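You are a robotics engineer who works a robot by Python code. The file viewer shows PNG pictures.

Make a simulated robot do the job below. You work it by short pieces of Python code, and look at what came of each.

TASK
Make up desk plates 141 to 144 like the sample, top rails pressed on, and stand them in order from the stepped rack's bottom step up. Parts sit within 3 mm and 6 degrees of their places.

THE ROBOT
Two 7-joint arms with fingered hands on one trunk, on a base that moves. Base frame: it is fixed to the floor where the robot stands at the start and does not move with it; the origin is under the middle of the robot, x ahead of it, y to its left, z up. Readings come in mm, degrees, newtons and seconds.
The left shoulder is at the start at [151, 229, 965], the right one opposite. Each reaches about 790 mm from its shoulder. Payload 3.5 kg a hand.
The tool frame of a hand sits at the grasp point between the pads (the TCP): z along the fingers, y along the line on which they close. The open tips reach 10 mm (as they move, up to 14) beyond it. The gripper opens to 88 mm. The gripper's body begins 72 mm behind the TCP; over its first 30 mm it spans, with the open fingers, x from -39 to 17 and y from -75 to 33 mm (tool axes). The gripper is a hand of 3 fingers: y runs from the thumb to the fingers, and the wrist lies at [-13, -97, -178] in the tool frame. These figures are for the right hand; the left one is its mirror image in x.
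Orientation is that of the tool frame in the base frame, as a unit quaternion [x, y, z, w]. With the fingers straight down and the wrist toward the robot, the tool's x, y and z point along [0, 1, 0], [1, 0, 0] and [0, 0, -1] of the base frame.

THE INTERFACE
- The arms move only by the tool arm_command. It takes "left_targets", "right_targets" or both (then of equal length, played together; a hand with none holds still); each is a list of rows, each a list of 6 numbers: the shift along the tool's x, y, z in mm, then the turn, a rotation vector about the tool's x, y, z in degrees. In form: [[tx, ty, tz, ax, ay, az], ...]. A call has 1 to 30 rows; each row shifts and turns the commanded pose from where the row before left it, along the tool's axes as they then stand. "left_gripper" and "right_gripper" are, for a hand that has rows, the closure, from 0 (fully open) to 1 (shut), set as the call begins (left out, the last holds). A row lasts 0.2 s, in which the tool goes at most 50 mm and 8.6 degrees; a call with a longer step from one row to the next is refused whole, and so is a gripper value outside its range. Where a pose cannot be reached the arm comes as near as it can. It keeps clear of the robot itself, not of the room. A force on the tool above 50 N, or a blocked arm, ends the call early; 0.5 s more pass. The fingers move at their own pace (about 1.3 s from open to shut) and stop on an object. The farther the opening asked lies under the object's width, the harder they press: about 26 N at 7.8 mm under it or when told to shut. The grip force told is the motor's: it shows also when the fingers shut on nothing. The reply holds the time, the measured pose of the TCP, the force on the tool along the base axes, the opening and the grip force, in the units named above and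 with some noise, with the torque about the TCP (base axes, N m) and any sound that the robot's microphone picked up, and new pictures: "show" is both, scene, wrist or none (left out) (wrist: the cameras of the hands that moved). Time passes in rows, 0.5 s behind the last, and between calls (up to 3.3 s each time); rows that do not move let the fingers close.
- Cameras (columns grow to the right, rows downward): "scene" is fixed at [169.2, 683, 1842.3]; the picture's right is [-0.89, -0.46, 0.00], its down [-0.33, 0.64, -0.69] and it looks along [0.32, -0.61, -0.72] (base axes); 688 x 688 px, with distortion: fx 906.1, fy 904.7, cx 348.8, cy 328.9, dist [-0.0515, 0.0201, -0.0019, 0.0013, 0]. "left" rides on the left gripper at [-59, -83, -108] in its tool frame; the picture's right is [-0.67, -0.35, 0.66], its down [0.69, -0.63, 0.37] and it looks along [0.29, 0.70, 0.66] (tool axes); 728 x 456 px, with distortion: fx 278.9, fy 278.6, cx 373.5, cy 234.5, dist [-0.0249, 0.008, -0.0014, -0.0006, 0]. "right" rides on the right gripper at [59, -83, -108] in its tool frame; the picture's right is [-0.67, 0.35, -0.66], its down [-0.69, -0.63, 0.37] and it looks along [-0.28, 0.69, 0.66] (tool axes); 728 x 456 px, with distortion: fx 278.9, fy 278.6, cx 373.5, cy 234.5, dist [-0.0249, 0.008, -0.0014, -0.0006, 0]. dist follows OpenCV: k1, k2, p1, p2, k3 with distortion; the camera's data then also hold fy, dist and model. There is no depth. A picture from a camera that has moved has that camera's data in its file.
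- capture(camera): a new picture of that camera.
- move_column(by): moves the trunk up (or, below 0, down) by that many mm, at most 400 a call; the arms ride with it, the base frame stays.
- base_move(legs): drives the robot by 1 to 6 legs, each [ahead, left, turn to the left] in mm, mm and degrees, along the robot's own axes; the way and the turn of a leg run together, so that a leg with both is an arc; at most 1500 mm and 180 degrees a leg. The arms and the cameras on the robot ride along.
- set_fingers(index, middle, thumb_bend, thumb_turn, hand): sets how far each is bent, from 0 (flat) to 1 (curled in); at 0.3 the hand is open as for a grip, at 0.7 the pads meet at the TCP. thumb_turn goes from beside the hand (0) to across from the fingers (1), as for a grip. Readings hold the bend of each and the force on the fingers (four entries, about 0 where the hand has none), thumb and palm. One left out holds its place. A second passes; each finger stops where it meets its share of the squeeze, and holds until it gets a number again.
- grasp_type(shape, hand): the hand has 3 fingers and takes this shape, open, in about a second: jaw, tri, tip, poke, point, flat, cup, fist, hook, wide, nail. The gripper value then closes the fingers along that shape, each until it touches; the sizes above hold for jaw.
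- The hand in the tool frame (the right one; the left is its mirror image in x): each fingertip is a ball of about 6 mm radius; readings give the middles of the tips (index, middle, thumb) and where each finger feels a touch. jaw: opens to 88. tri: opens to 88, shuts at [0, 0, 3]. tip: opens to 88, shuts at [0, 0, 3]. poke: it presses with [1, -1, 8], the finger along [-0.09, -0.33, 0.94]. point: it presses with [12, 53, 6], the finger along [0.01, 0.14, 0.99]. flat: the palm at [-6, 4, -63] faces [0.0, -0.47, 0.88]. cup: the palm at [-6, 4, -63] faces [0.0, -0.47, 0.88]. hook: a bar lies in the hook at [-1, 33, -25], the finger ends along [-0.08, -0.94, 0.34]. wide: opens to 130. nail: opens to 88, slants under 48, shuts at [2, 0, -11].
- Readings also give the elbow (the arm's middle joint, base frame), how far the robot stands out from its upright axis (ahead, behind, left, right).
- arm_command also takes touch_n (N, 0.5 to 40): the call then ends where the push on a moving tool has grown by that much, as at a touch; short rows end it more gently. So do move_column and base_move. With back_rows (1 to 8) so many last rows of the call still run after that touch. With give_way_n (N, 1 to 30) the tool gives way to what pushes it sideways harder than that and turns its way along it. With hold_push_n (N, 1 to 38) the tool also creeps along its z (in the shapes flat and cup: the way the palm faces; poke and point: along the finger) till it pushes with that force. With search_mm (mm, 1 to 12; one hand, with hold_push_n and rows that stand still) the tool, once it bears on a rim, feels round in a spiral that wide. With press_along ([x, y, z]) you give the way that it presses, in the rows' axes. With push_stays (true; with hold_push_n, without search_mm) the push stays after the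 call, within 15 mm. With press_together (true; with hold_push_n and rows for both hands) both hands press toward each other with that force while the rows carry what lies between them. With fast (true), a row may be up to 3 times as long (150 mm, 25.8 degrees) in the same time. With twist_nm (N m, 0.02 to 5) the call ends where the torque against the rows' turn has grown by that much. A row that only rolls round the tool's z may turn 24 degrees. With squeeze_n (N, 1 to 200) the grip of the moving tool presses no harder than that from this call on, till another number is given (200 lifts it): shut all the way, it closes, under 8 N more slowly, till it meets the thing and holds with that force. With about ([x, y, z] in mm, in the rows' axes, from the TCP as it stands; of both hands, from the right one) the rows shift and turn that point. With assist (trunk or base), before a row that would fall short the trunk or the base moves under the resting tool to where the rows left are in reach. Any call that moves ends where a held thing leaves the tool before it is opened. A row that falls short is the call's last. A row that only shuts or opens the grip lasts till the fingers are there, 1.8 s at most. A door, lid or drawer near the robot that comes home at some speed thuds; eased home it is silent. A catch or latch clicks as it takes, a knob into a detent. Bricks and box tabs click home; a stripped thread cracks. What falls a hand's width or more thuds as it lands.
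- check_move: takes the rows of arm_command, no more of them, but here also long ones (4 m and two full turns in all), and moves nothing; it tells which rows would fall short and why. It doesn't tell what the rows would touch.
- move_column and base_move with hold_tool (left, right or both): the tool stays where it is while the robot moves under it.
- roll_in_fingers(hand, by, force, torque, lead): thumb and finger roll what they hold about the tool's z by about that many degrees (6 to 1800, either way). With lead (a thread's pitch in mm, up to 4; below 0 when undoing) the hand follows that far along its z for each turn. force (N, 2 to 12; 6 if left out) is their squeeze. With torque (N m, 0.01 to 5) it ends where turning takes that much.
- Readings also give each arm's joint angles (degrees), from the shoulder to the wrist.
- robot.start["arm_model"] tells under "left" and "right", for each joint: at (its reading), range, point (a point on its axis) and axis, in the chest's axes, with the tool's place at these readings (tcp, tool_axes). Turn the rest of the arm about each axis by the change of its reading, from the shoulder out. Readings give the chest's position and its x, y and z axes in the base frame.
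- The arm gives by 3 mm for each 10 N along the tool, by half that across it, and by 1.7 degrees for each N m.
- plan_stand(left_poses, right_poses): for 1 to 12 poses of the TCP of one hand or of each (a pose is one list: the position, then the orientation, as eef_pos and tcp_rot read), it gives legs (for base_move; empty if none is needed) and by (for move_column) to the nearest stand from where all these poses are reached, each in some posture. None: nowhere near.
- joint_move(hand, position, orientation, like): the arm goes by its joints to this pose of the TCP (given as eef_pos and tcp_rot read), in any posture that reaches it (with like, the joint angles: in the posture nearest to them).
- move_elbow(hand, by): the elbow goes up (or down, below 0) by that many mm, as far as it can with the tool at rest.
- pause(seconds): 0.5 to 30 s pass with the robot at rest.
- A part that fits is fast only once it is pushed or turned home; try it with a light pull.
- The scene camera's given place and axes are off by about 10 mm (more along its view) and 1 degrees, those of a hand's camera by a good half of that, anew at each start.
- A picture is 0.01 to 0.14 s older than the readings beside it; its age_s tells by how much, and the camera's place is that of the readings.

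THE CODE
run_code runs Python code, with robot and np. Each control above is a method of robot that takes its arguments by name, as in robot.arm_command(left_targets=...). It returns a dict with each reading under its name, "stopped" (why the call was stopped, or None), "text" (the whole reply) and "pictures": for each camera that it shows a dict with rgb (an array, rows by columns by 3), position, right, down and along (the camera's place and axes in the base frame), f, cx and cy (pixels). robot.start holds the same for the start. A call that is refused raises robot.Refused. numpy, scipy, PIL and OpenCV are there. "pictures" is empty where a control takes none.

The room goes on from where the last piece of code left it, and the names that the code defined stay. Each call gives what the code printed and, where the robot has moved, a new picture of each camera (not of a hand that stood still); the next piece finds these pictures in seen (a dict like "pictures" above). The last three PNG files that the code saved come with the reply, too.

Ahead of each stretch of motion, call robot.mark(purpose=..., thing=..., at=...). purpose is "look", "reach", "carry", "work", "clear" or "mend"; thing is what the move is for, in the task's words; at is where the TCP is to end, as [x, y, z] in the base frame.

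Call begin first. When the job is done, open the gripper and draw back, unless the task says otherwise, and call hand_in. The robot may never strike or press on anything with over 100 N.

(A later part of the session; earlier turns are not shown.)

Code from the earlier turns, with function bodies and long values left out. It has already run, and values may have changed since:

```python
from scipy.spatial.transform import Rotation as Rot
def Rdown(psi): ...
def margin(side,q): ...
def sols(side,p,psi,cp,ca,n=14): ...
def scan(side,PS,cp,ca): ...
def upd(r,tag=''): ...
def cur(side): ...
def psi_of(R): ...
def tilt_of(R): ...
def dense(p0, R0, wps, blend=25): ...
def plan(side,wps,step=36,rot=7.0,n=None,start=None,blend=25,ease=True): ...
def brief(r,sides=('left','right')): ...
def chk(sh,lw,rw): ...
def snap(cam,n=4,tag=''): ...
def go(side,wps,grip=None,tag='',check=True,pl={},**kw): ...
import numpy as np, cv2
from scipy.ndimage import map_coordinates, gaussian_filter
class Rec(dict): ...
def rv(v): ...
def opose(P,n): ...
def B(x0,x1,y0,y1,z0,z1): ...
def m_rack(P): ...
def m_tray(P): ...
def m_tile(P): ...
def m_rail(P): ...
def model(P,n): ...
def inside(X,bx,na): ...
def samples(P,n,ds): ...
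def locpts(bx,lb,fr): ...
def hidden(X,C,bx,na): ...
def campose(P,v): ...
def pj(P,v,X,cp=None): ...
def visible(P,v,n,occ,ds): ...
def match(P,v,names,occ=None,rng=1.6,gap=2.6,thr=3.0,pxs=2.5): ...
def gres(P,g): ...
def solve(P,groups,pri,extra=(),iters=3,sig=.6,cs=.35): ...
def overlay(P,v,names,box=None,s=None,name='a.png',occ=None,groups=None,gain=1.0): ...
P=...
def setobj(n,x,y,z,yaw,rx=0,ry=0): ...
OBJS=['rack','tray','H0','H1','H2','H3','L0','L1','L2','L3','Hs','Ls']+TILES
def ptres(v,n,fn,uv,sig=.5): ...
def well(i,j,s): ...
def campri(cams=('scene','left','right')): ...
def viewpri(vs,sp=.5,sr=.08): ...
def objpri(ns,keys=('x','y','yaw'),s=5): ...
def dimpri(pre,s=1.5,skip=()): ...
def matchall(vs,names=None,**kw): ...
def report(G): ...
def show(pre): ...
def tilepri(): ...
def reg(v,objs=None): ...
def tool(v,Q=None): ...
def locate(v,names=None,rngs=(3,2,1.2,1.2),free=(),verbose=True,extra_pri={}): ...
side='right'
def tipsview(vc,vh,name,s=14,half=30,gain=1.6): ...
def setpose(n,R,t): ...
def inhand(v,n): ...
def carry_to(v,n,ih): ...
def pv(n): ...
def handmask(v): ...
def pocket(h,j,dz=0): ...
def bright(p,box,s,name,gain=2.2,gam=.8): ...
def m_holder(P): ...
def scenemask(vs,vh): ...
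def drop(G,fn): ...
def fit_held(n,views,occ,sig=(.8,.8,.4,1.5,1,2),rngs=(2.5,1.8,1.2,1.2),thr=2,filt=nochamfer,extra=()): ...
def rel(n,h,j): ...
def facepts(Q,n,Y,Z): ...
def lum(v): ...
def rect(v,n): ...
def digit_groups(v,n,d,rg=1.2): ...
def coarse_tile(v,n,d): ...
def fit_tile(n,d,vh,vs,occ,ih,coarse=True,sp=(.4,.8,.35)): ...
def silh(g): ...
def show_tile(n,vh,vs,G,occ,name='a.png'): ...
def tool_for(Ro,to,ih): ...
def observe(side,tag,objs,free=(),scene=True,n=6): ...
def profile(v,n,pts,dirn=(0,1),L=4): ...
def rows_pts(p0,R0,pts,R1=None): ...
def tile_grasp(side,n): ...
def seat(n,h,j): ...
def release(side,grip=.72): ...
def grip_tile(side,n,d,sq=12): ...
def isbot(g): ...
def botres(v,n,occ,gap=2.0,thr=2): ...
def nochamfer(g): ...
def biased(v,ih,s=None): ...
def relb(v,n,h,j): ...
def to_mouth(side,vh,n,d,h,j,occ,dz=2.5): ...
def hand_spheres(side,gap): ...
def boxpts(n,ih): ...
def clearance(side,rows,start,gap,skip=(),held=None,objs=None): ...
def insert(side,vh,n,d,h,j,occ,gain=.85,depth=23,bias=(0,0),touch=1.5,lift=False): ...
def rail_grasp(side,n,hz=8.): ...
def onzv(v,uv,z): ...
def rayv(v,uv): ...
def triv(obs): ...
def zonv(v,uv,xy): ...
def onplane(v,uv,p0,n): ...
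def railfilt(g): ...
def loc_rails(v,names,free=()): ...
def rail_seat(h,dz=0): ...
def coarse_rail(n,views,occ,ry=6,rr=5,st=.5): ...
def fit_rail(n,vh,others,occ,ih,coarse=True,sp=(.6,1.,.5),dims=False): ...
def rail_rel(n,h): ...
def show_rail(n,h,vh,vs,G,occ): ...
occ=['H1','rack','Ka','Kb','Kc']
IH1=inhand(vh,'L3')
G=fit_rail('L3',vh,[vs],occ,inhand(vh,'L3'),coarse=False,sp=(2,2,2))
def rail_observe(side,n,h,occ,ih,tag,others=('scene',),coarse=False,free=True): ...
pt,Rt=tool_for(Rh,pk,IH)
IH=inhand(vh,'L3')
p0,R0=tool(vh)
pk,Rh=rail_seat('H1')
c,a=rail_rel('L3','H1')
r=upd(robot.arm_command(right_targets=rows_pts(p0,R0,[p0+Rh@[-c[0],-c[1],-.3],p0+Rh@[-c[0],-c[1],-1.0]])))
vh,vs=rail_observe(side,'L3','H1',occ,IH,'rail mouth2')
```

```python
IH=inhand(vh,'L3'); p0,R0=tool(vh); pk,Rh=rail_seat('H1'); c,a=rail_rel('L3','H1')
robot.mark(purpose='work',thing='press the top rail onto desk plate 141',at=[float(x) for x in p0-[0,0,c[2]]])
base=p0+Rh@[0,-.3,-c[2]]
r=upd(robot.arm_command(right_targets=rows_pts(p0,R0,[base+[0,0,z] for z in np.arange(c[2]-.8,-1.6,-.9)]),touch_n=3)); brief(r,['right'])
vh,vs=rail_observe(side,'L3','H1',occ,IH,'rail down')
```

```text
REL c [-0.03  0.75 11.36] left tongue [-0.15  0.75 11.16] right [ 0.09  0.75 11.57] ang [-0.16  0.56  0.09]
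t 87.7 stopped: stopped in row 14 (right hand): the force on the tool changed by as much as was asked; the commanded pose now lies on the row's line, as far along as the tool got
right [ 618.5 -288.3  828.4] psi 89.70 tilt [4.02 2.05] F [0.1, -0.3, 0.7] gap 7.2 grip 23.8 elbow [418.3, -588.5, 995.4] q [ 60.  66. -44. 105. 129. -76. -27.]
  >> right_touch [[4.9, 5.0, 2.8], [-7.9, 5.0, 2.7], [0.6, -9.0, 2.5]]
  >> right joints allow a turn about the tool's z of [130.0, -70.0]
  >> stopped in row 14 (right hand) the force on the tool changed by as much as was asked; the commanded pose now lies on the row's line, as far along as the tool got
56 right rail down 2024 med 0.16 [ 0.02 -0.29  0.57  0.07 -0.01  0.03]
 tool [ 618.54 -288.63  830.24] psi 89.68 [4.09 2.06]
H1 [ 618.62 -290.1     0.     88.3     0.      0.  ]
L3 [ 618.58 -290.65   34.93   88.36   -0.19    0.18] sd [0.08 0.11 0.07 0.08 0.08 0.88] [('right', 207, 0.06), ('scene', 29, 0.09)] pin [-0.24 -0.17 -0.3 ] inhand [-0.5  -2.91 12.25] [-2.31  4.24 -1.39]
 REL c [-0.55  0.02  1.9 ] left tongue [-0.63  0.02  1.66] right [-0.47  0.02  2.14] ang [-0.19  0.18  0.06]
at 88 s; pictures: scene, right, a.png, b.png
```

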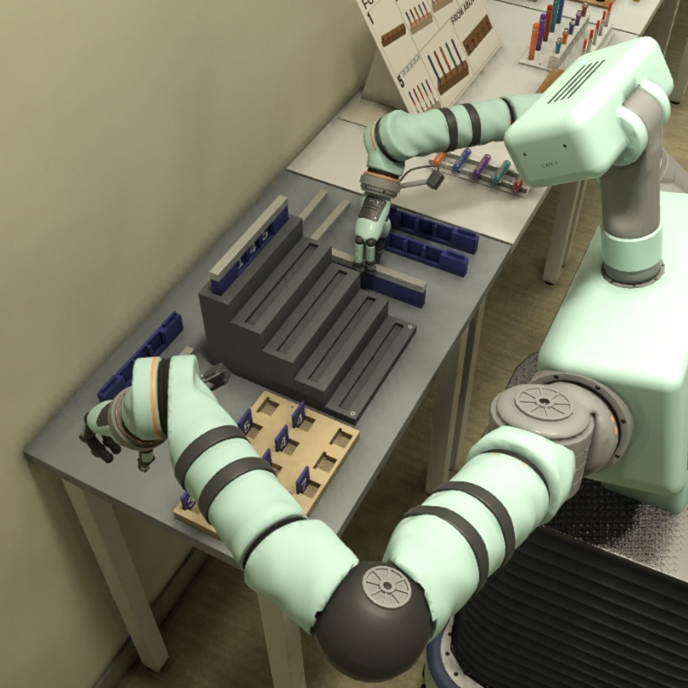

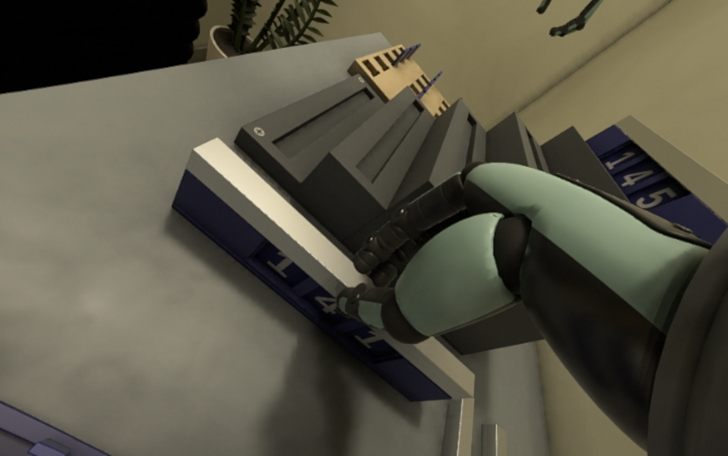

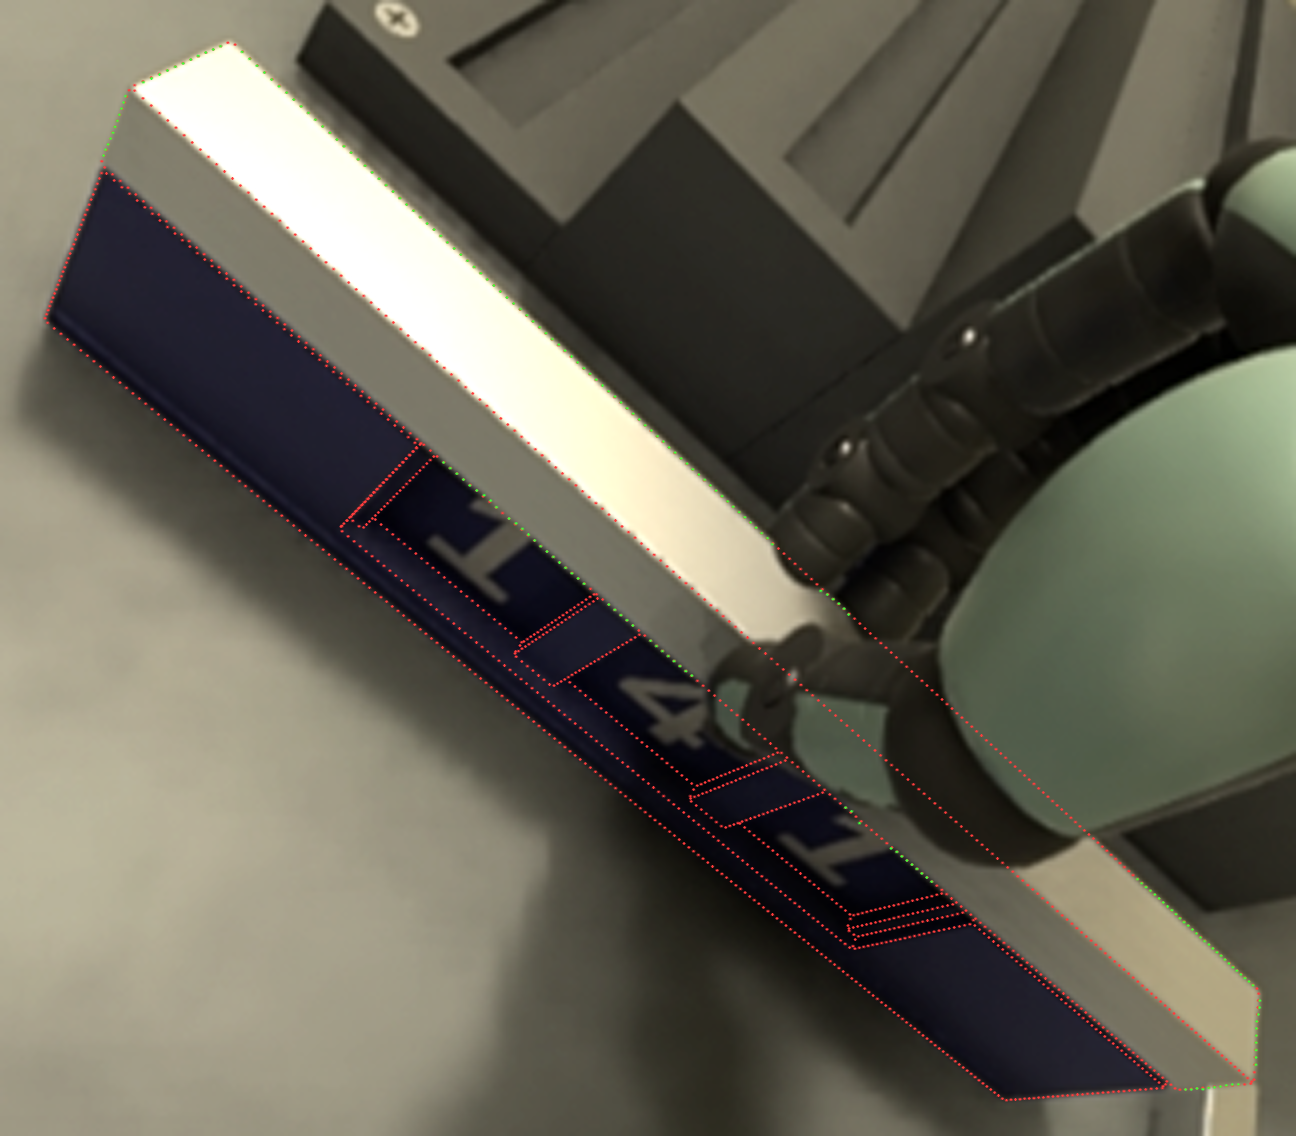

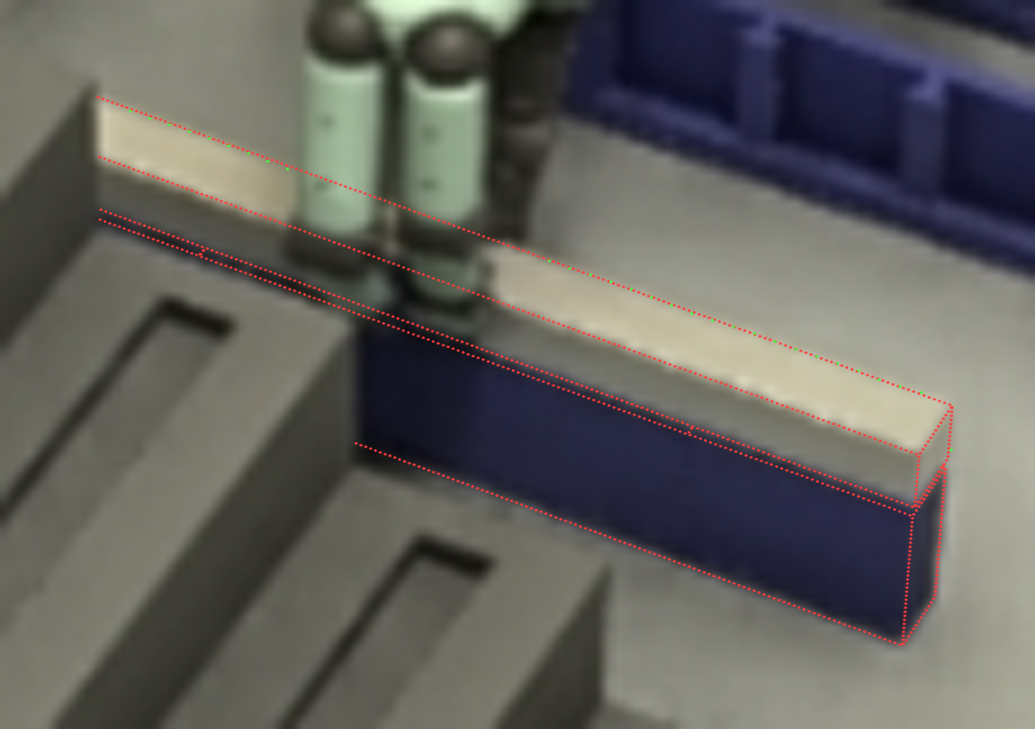

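```python
IH=inhand(vh,'L3'); p0,R0=tool(vh)
r=upd(robot.arm_command(right_targets=rows_pts(p0,R0,[p0-[0,0,z] for z in np.arange(1,10.1,1)]),touch_n=18)); brief(r,['right']); print(r['right_finger forces'],r['right_wrist_torque'])
vh,vs=rail_observe(side,'L3','H1',occ,IH,'rail pressed')
```

```text
t 89.8 stopped: None
right [ 617.6 -288.2  827.3] psi 89.70 tilt [4.25 1.94] F [0.6, -0.9, 15.9] gap 7.4 grip 24.1 elbow [419.3, -589.3, 990.8] q [ 59.  66. -44. 104. 129. -76. -27.]
  >> right_touch [[5.7, 4.5, 2.7], [-8.2, 4.3, 2.0], [0.5, -8.5, 2.3]]
  >> right joints allow a turn about the tool's z of [130.0, -70.0]
  >> heard snap
[16.7, 8.4, 0.0, 0.0, 26.2, 0.1] [-0.09, -0.01, -0.02]
58 right rail pressed 2030 med 0.17 [-0.37  0.34  0.55 -0.07 -0.04 -0.04]
 tool [ 617.83 -287.9   827.1 ] psi 89.68 [4.16 1.91]
H1 [ 618.27 -290.15    0.     88.31    0.      0.  ]
L3 [ 618.18 -290.15   33.75   88.4    -0.17    0.49] sd [0.07 0.11 0.06 0.06 0.07 0.89] [('right', 205, 0.05), ('scene', 48, 0.08)] pin [-0.24 -0.04 -1.97] inhand [-0.72 -3.   10.27] [-2.15  4.62 -1.35]
 REL c [-0.    0.08  0.71] left tongue [-0.12  0.08  0.49] right [0.11 0.08 0.94] ang [-0.17  0.49  0.09]
at 90 s; pictures: scene, right, a.png, b.png
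```

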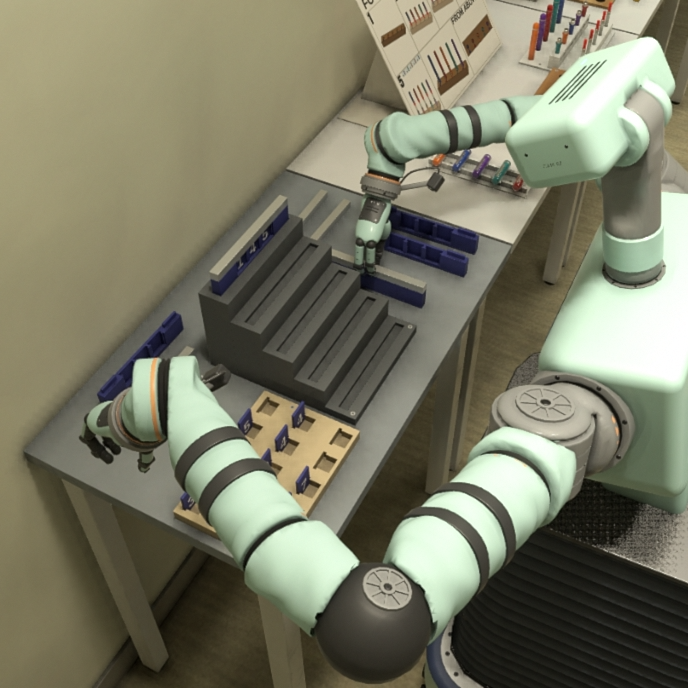

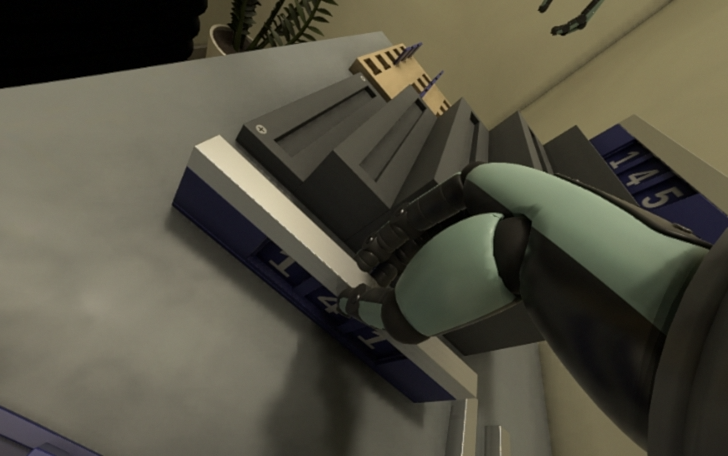

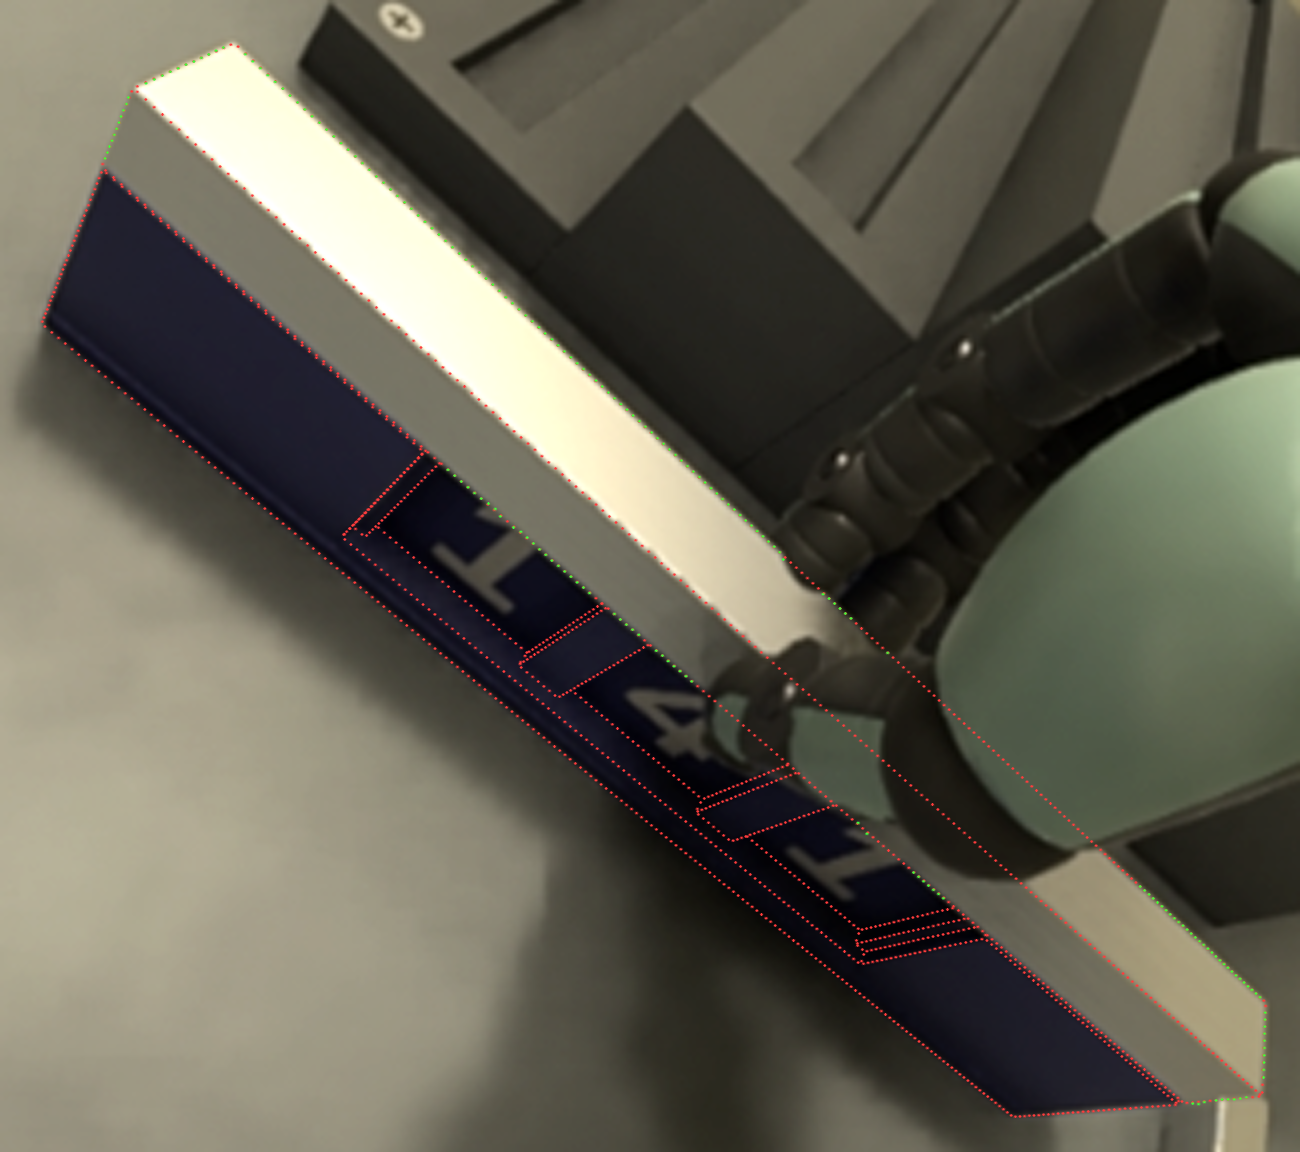

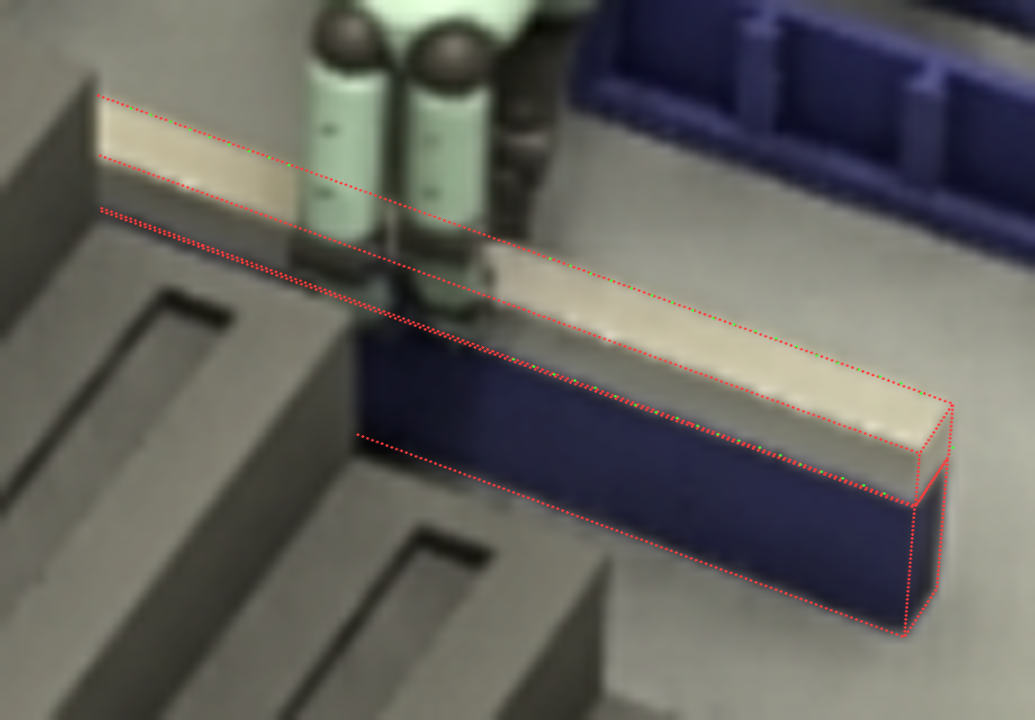

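```python
IH=inhand(vh,'L3'); p0,R0=tool(vh)
def relpose(a,b):
    Ra,ta=opose(P,a); Rb,tb=opose(P,b); return Ra.T@Rb,Ra.T@(tb-ta)
robot.mark(purpose='work',thing='light pull on the top rail of desk plate 141',at=[float(x) for x in p0+[0,0,9]])
r=upd(robot.arm_command(right_targets=rows_pts(p0,R0,[p0+[0,0,z] for z in(3,7,11,14,16,16,16)]))); brief(r,['right'])
def place_plate(h,n,tiles,gap=.7):
    R,t=opose(P,n); setpose(h,R,t-R@[0,0,P['h.h']+gap])
    for k,j in zip(tiles,(1,0,-1)): seat(k,h,j)
def fit_plate(v,h,n,tiles,digs,others=(),occ=('rack',),rngs=(2.5,1.8,1.2,1.),sep=False):
    # holder, tiles and rail as one body (or, with sep, the rail on its own)
    keys=['x','y','z','yaw','rx','ry']; k0=pv(h).copy(); objs=[h,n]+list(tiles)+list(occ)
    def tie(Q):
        Rh,th=opose(Q,h); Rn,tn=opose(Q,n); A=Rh.T@Rn; d=Rh.T@(tn-th)-[0,0,Q['h.h']+.6]
        return np.r_[d/[.15,.15,2 if sep else .25],np.degrees([A[2,1],A[0,2],A[1,0]])/[1 if sep else .1,.3,.1]]
    for rg in rngs:
        G=[]
        for w in[v]+list(others):
            G+=drop(match(P,w,[h,n],occ=objs,rng=rg if w is v else min(rg,1.3),gap=max(2.,rg+.6),thr=3,pxs=2),railfilt)
        pr={a+'.'+k:(P[a+'.'+k],3) for a in(h,n) for k in keys}
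        sd=solve(P,G,pr,[tie],cs=max(.3,rg/3),sig=.5)
        for k,j in zip(tiles,(1,0,-1)): seat(k,h,j)
    A,d=relpose(h,n); print(h,pv(h),'sd',np.array([sd[h+'.'+k] for k in keys]),'rail on holder',d,Rot.from_matrix(A).as_rotvec(degrees=True),[(g['v']['cam'],g['n'],len(g['m']),round(float(np.median(np.abs(gres(P,g)))),2)) for g in G]); return G
PL=['H1','Ka','Kb','Kc']
for o in PL: OBJS.remove(o)
def plate_observe(side,h,n,tiles,ih,tag,scene=True,sep=False,coarse=True):
    v=snap(side,8,tag); reg(v,OBJS); carry_to(v,n,ih); place_plate(h,n,tiles); v['objs']+=[h,n]+list(tiles)
    locate(v,names=OBJS); ws=[]
    if scene:
        vs=snap('scene',6,tag); reg(vs,[]); vs['mask']=scenemask(vs,v); ws=[vs]
    fit_rail(n,v,ws,['rack'],ih,coarse=coarse,sp=(1,1.5,1.5)); place_plate(h,n,tiles)
    # the plate may hang at another pitch than the rail's fit tells
    R0_,t0_=opose(P,n); piv=t0_+R0_@[0,0,6.5]; best=(-1,0); im=gaussian_filter(np.sqrt(v['rgb'].astype(np.float32)),(.7,.7,0)); gy,gx=np.gradient(im,axis=(0,1))
    s=visible(P,v,h,[h,n]+list(tiles),2.0); X=locpts(model(P,h)[0],s['lb'],s['fr'])-[0,0,P['h.h']+7.2]; ok=~v['mask'][s['uv'][:,1].round().astype(int),s['uv'][:,0].round().astype(int)]&(s['cnt']==1); X=X[ok]; tn=s['tan'][ok]
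    for a in np.arange(-8,8.1,.4):
        uv=np.round(pj(P,v,X@(R0_@rv([0,a,0])).T+piv)).astype(int); u=np.clip(uv[:,0],0,727); y=np.clip(uv[:,1],0,455)
        best=max(best,(np.minimum(np.linalg.norm(-gx[y,u]*tn[:,1:2]+gy[y,u]*tn[:,0:1],axis=1),1.2).mean(),a))
    R=R0_@rv([0,best[1],0]); setpose(n,R,piv-R@[0,0,6.5]); place_plate(h,n,tiles)
    G=fit_plate(v,h,n,tiles,None,ws,sep=sep); show_rail(n,h,v,ws[0] if ws else None,G,[h,n,'rack']+list(tiles)); return v,(ws[0] if ws else None)
vh,vs=plate_observe(side,'H1','L3',['Ka','Kb','Kc'],IH,'pull',sep=True)
```

```text
t 91.3 stopped: None
right [ 618.3 -288.4  834.8] psi 89.70 tilt [4.13 2.05] F [0.4, -0.5, -1.9] gap 7.2 grip 23.9 elbow [418.4, -591.4, 996.0] q [ 60.  66. -44. 105. 130. -77. -26.]
  >> left_mean force [0.17, -0.12, -0.26]
  >> right_mean force [-0.19, 0.11, -1.27]
  >> right_touch [[4.9, 4.6, 3.3], [-9.2, 5.7, 3.0], [0.8, -9.0, 2.2]]
  >> right joints allow a turn about the tool's z of [130.0, -60.0]
60 right pull 1685 med 0.17 [-0.09 -0.04  1.03 -0.02 -0.04 -0.02]
 tool [ 617.99 -288.71  835.82] psi 89.70 [4.11 2.04]
coarse (np.float64(1.857648947747491), np.float64(0.5), np.float64(-1.0), -1.2)
L3 [ 618.49 -290.79   40.36   90.17    0.53    0.04] sd [0.06 0.08 0.06 0.05 0.06 0.78] [('right', 285, 0.05), ('scene', 59, 0.09)] pin [-0.31 -0.04  2.1 ] inhand [-0.95 -2.97 12.38] [-1.51  4.15  0.38]
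H1 [ 618.25 -290.03    6.79   90.2     0.7    -1.18] sd [0.05 0.08 0.14 0.03 0.1  0.22] rail on holder [ 0.04  0.12 33.59] [-0.12  0.11  0.  ] [('right', 'H1', 425, 0.13), ('right', 'L3', 184, 0.08), ('scene', 'H1', 46, 0.12), ('scene', 'L3', 59, 0.12)]
at 92 s; pictures: scene, right, a.png, b.png
```

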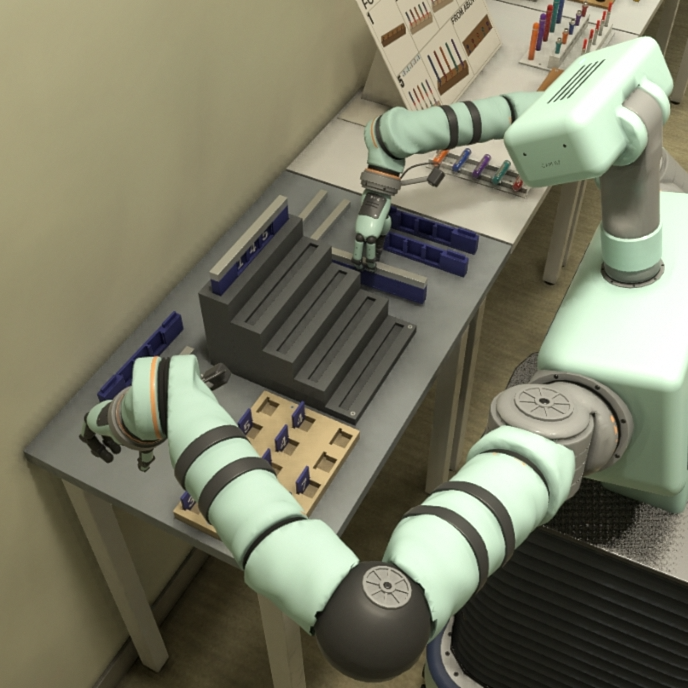

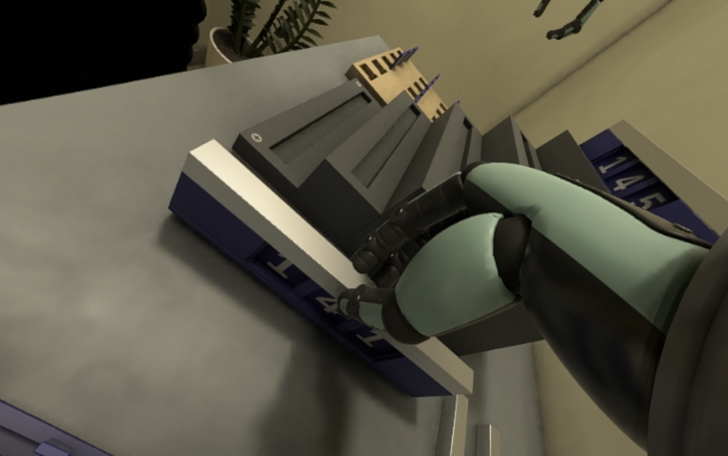

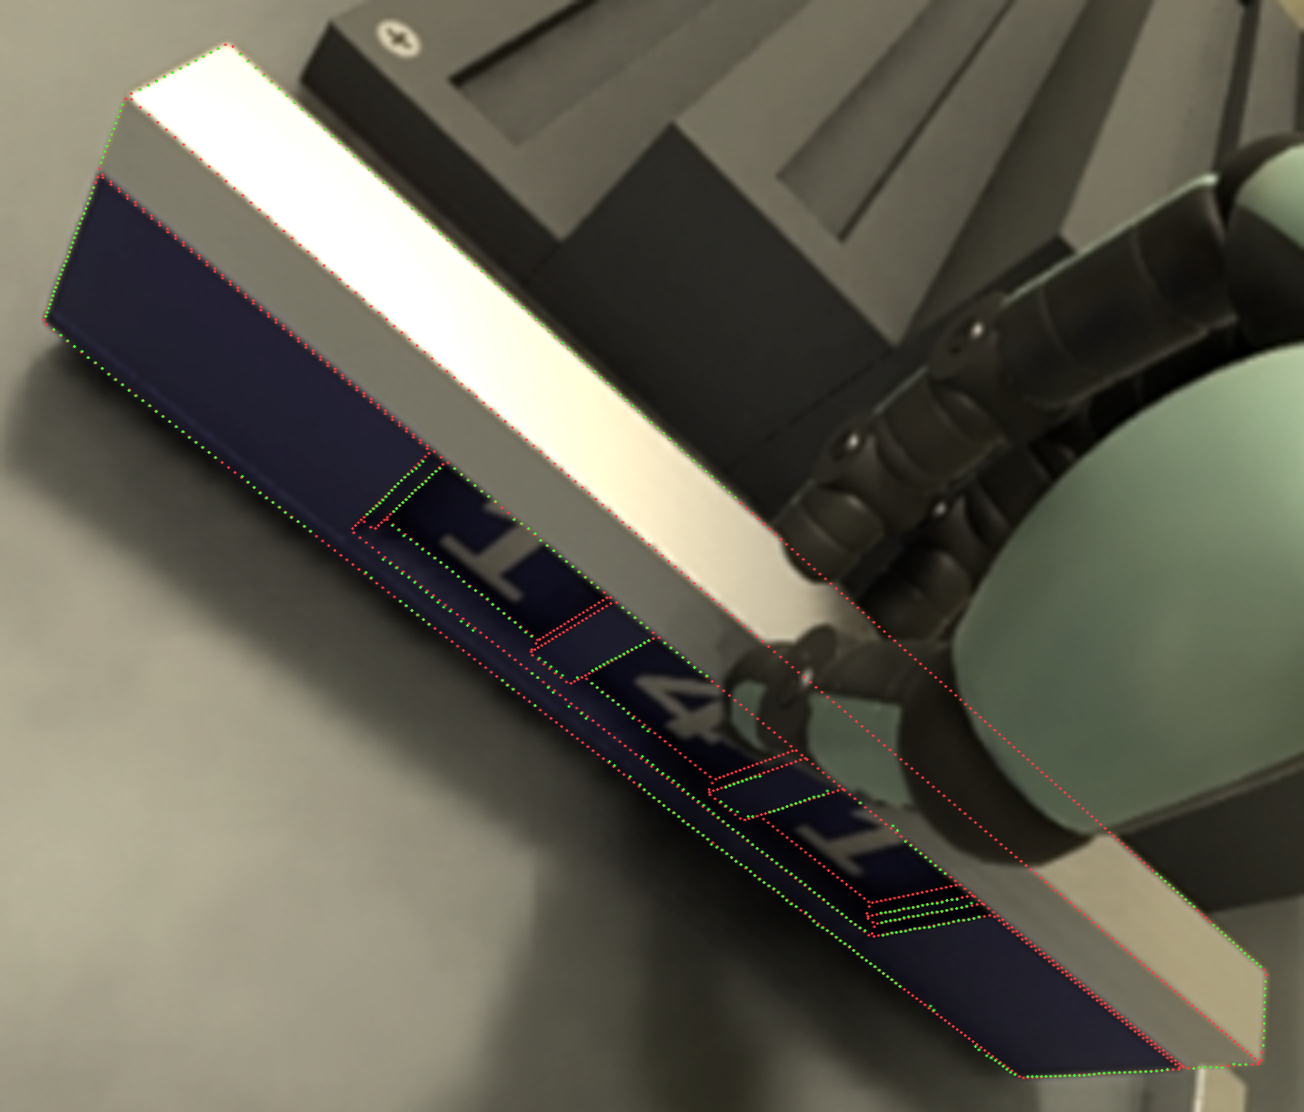

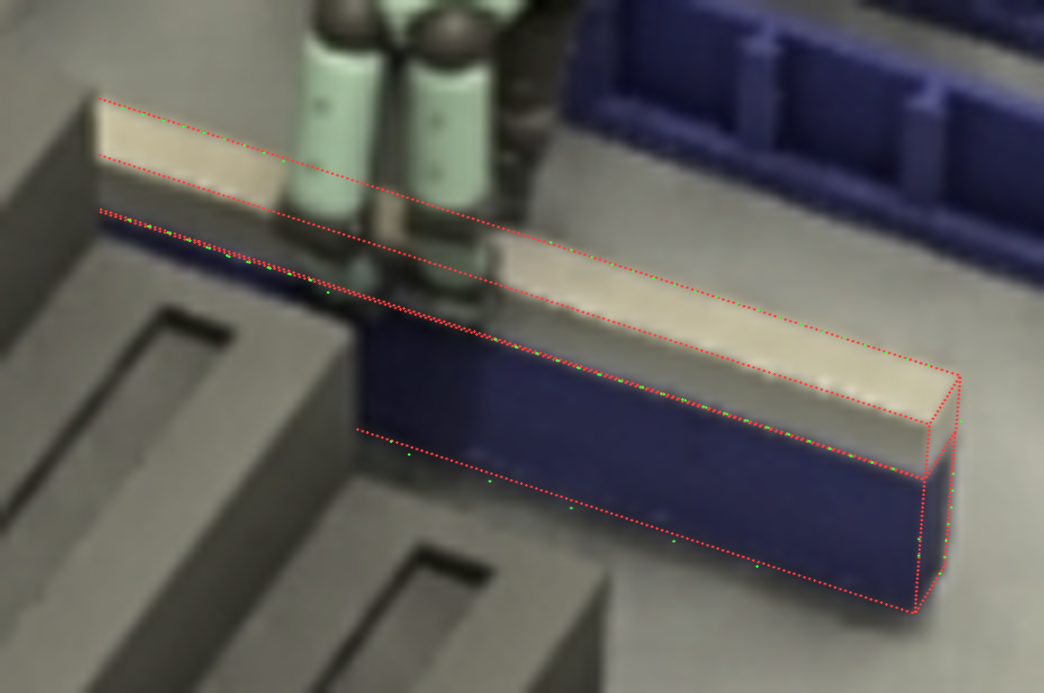

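```python
def slot(i,dz=0):
    R,t=opose(P,'rack'); return t+R@[P['r.dx']*i+P['r.sx'],0,P['r.h']+P['r.dz']*i+dz],R
IHp=inhand(vh,'H1'); IH=inhand(vh,'L3'); p0,R0=tool(vh)
pk,Rk=slot(0,9); pt,Rt=tool_for(Rk,pk,IHp); print(pt,psi_of(Rt),tilt_of(Rt))
wp=[(p0+[-5,-3,45],R0,25),((565,-250,905),rv([0,0,-35])@R0,50),(pt+[-8,-25,45],rv([0,0,8])@Rt,25),(pt+[-2,0,22],Rt,8),(pt,Rt)]
held=np.vstack([boxpts('H1',IHp),boxpts('L3',IH)])
c=clearance(side,plan(side,wp,start=(p0,R0),step=26,rot=5.5),(p0,R0),12,held=held); assert c[0][0]>6
robot.mark(purpose='carry',thing='desk plate 141 into the bottom step of the rack',at=[float(a) for a in pt-[0,0,15]])
r=go(side,wp,pl=dict(start=(p0,R0),step=26,rot=5.5))
def plate_rel(h,i):
    pk,Rk=slot(i); R,t=opose(P,h); c=Rk.T@(t-pk); a=Rot.from_matrix(Rk.T@R).as_rotvec(degrees=True)
    print(' SLOT c',c,'left end',Rk.T@(t+R@[0,93.6,0]-pk)-[0,93.6,0],'right end',Rk.T@(t+R@[0,-93.6,0]-pk)+[0,93.6,0],'ang',a); return c,a
vh,vs=plate_observe(side,'H1','L3',['Ka','Kb','Kc'],IH,'rack hover'); plate_rel('H1',0);
```

```text
[ 541.63 -126.33  853.13] -1.948801351548334 [ 1.25 -2.97]
clear [(9.0, 'rack', 'held', 20, 0)]
t 96.2 stopped: None
right [ 541.3 -126.5  852.6] psi -1.66 tilt [ 1.33 -3.02] F [-0.4, 0.0, -2.3] gap 6.6 grip 23.9 elbow [538.9, -405.2, 1069.0] q [  99.   35.  -84.  132.   92. -126.  164.]
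  >> right_touch [[4.2, 4.9, 2.7], [-10.7, 4.5, 2.8], [-0.2, -9.1, 2.3]]
  >> right joints allow a turn about the tool's z of [0.0, -350.0]
62 right rack hover 1756 med 0.19 [-0.43  0.02  0.18 -0.04 -0.12 -0.01]
 tool [ 541.2  -127.08  852.12] psi -1.60 [ 1.26 -3.19]
coarse (np.float64(2.626256865774903), np.float64(-2.0), np.float64(0.5), -0.6)
L3 [ 538.62 -127.94   56.42   -2.99    0.34    0.82] sd [0.1  0.1  0.11 0.08 0.11 0.83] [('right', 272, 0.06), ('scene', 25, 0.18)] pin [-0.3  -0.27  0.28] inhand [-1.23 -3.26 12.64] [-1.03  3.95 -1.45]
H1 [ 539.15 -127.92   22.74   -2.96    0.63   -0.43] sd [0.05 0.04 0.09 0.04 0.08 0.1 ] rail on holder [-0.19  0.2  33.72] [-0.11  0.01  0.1 ] [('right', 'H1', 501, 0.14), ('right', 'L3', 214, 0.07), ('scene', 'H1', 16, 0.11), ('scene', 'L3', 29, 0.28)]
 SLOT c [-0.17 -0.85  7.6 ] left end [ 2.23 -0.88  8.63] right end [-2.56 -0.81  6.58] ang [ 0.62 -0.44 -1.47]
at 96 s; pictures: scene, right, a.png, b.png
```

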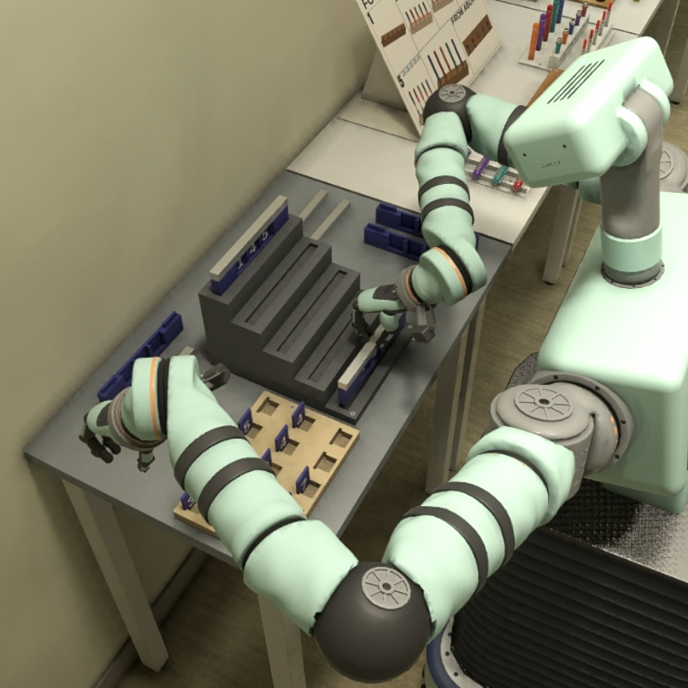

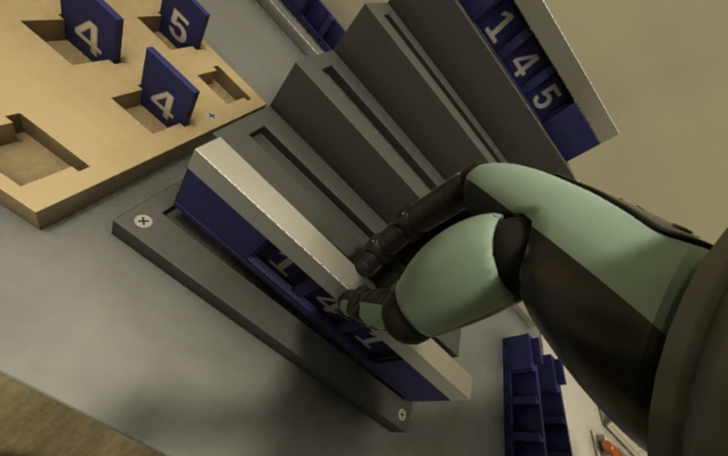

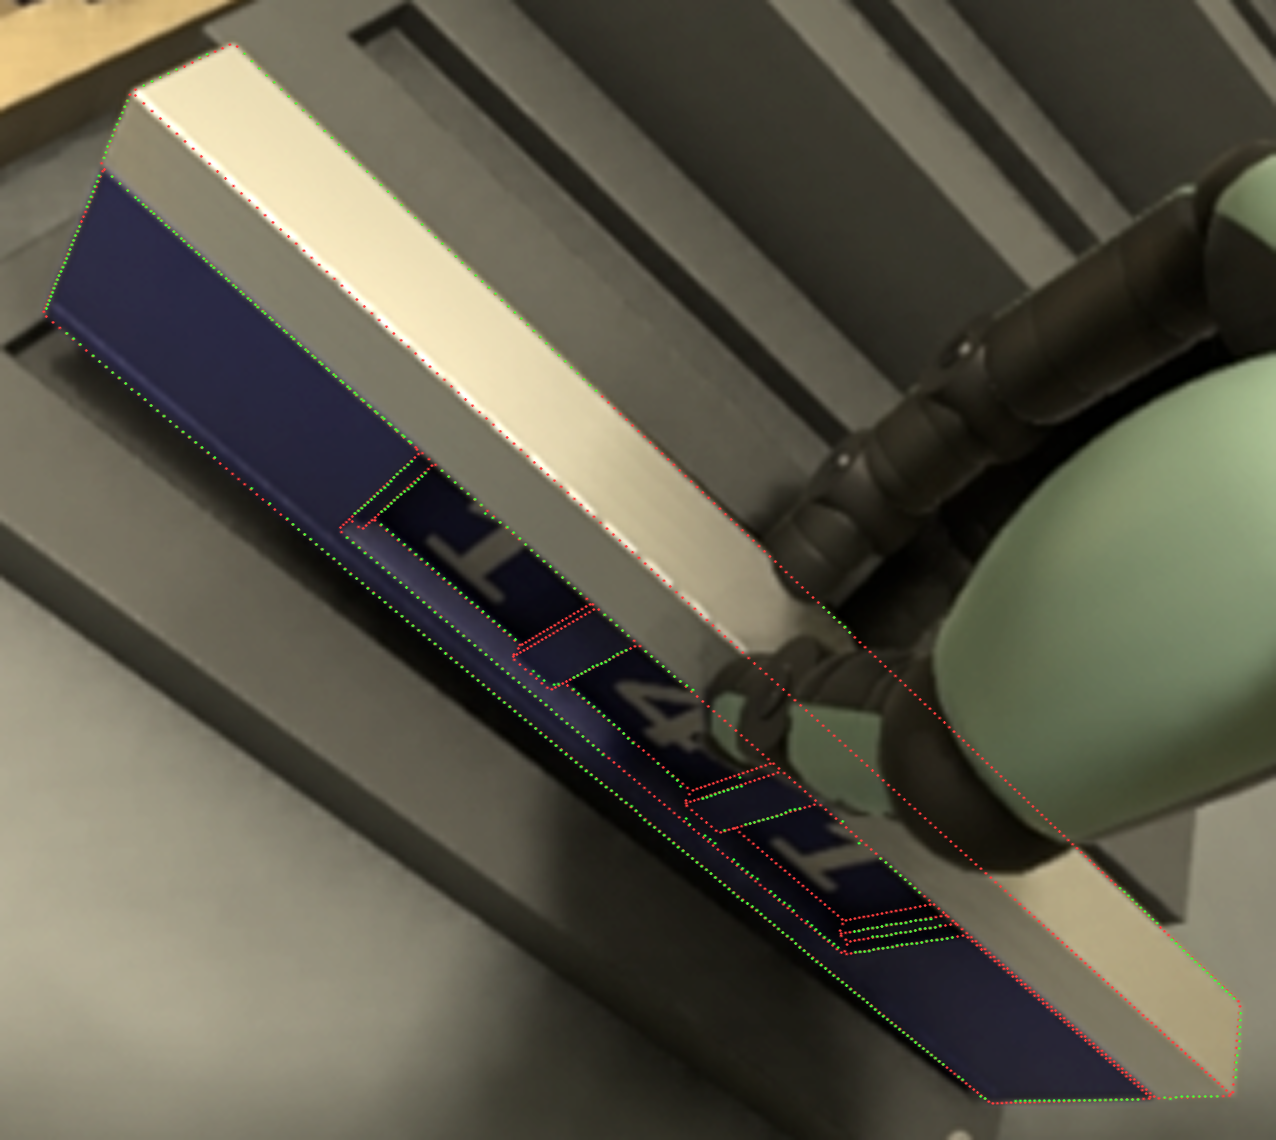

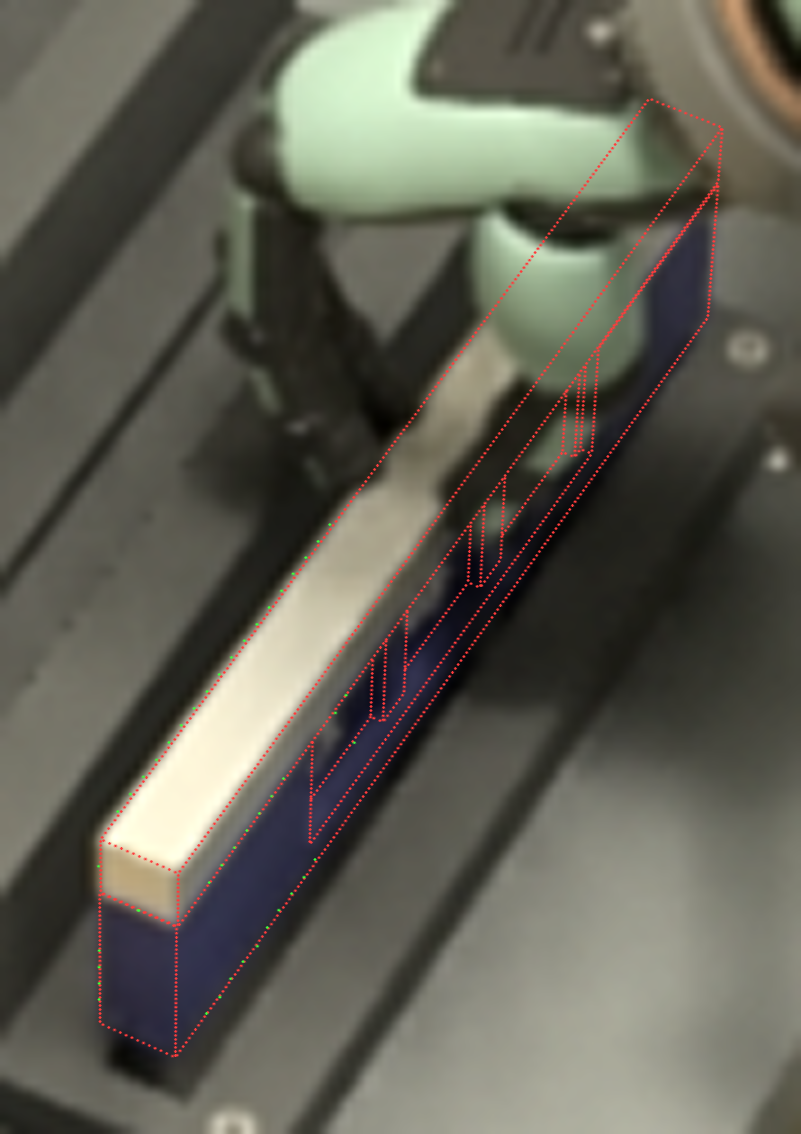

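```python
def to_slot(side,vh,h,n,tiles,i,dz=2.5,scene=True):
    IHp=inhand(vh,h); ih=inhand(vh,n); pk,Rk=slot(i,dz); pt,Rt=tool_for(Rk,pk,IHp)
    r=go(side,[(pt+[0,0,2],Rt,1.5),(pt,Rt)],pl=dict(start=tool(vh),n=3))
    v,vs=plate_observe(side,h,n,tiles,ih,'rack mouth',scene=scene); plate_rel(h,i); return v,vs
T1=['Ka','Kb','Kc']
vh,vs=to_slot(side,vh,'H1','L3',T1,0)
```

```text
t 97.3 stopped: None
right [ 541.7 -124.9  846.1] psi -0.35 tilt [ 0.96 -2.6 ] F [-0.7, -0.2, -1.7] gap 6.6 grip 24.3 elbow [537.7, -404.2, 1061.4] q [  98.   35.  -83.  132.   90. -125.  161.]
  >> right_touch [[4.2, 5.8, 2.6], [-10.2, 3.2, 2.7], [-0.5, -9.4, 2.3]]
  >> right joints allow a turn about the tool's z of [10.0, -210.0]
64 right rack mouth 1728 med 0.18 [-0.31  0.19  1.19  0.02 -0.05  0.04]
 tool [ 542.09 -124.61  847.03] psi -0.29 [ 0.97 -2.57]
coarse (np.float64(2.651236643090093), np.float64(0.0), np.float64(0.0), 0)
L3 [ 539.19 -125.73   51.6    -1.59    0.28    1.89] sd [0.1  0.1  0.11 0.09 0.11 0.88] [('right', 309, 0.05), ('scene', 20, 0.22)] pin [-0.01 -0.04 -0.2 ] inhand [-1.34 -3.45 12.39] [-0.72  4.44 -1.34]
H1 [ 539.75 -125.73   17.64   -1.66    0.29   -0.3 ] sd [0.08 0.04 0.12 0.04 0.09 0.21] rail on holder [-0.09  0.17 33.89] [-0.03  0.11  0.03] [('right', 'H1', 396, 0.12), ('right', 'L3', 208, 0.09), ('scene', 'H1', 17, 0.12), ('scene', 'L3', 30, 0.24)]
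 SLOT c [0.38 1.36 2.5 ] left end [0.64 1.36 2.97] right end [0.11 1.36 2.03] ang [ 0.29 -0.3  -0.16]
at 97 s; pictures: scene, right, a.png, b.png
```

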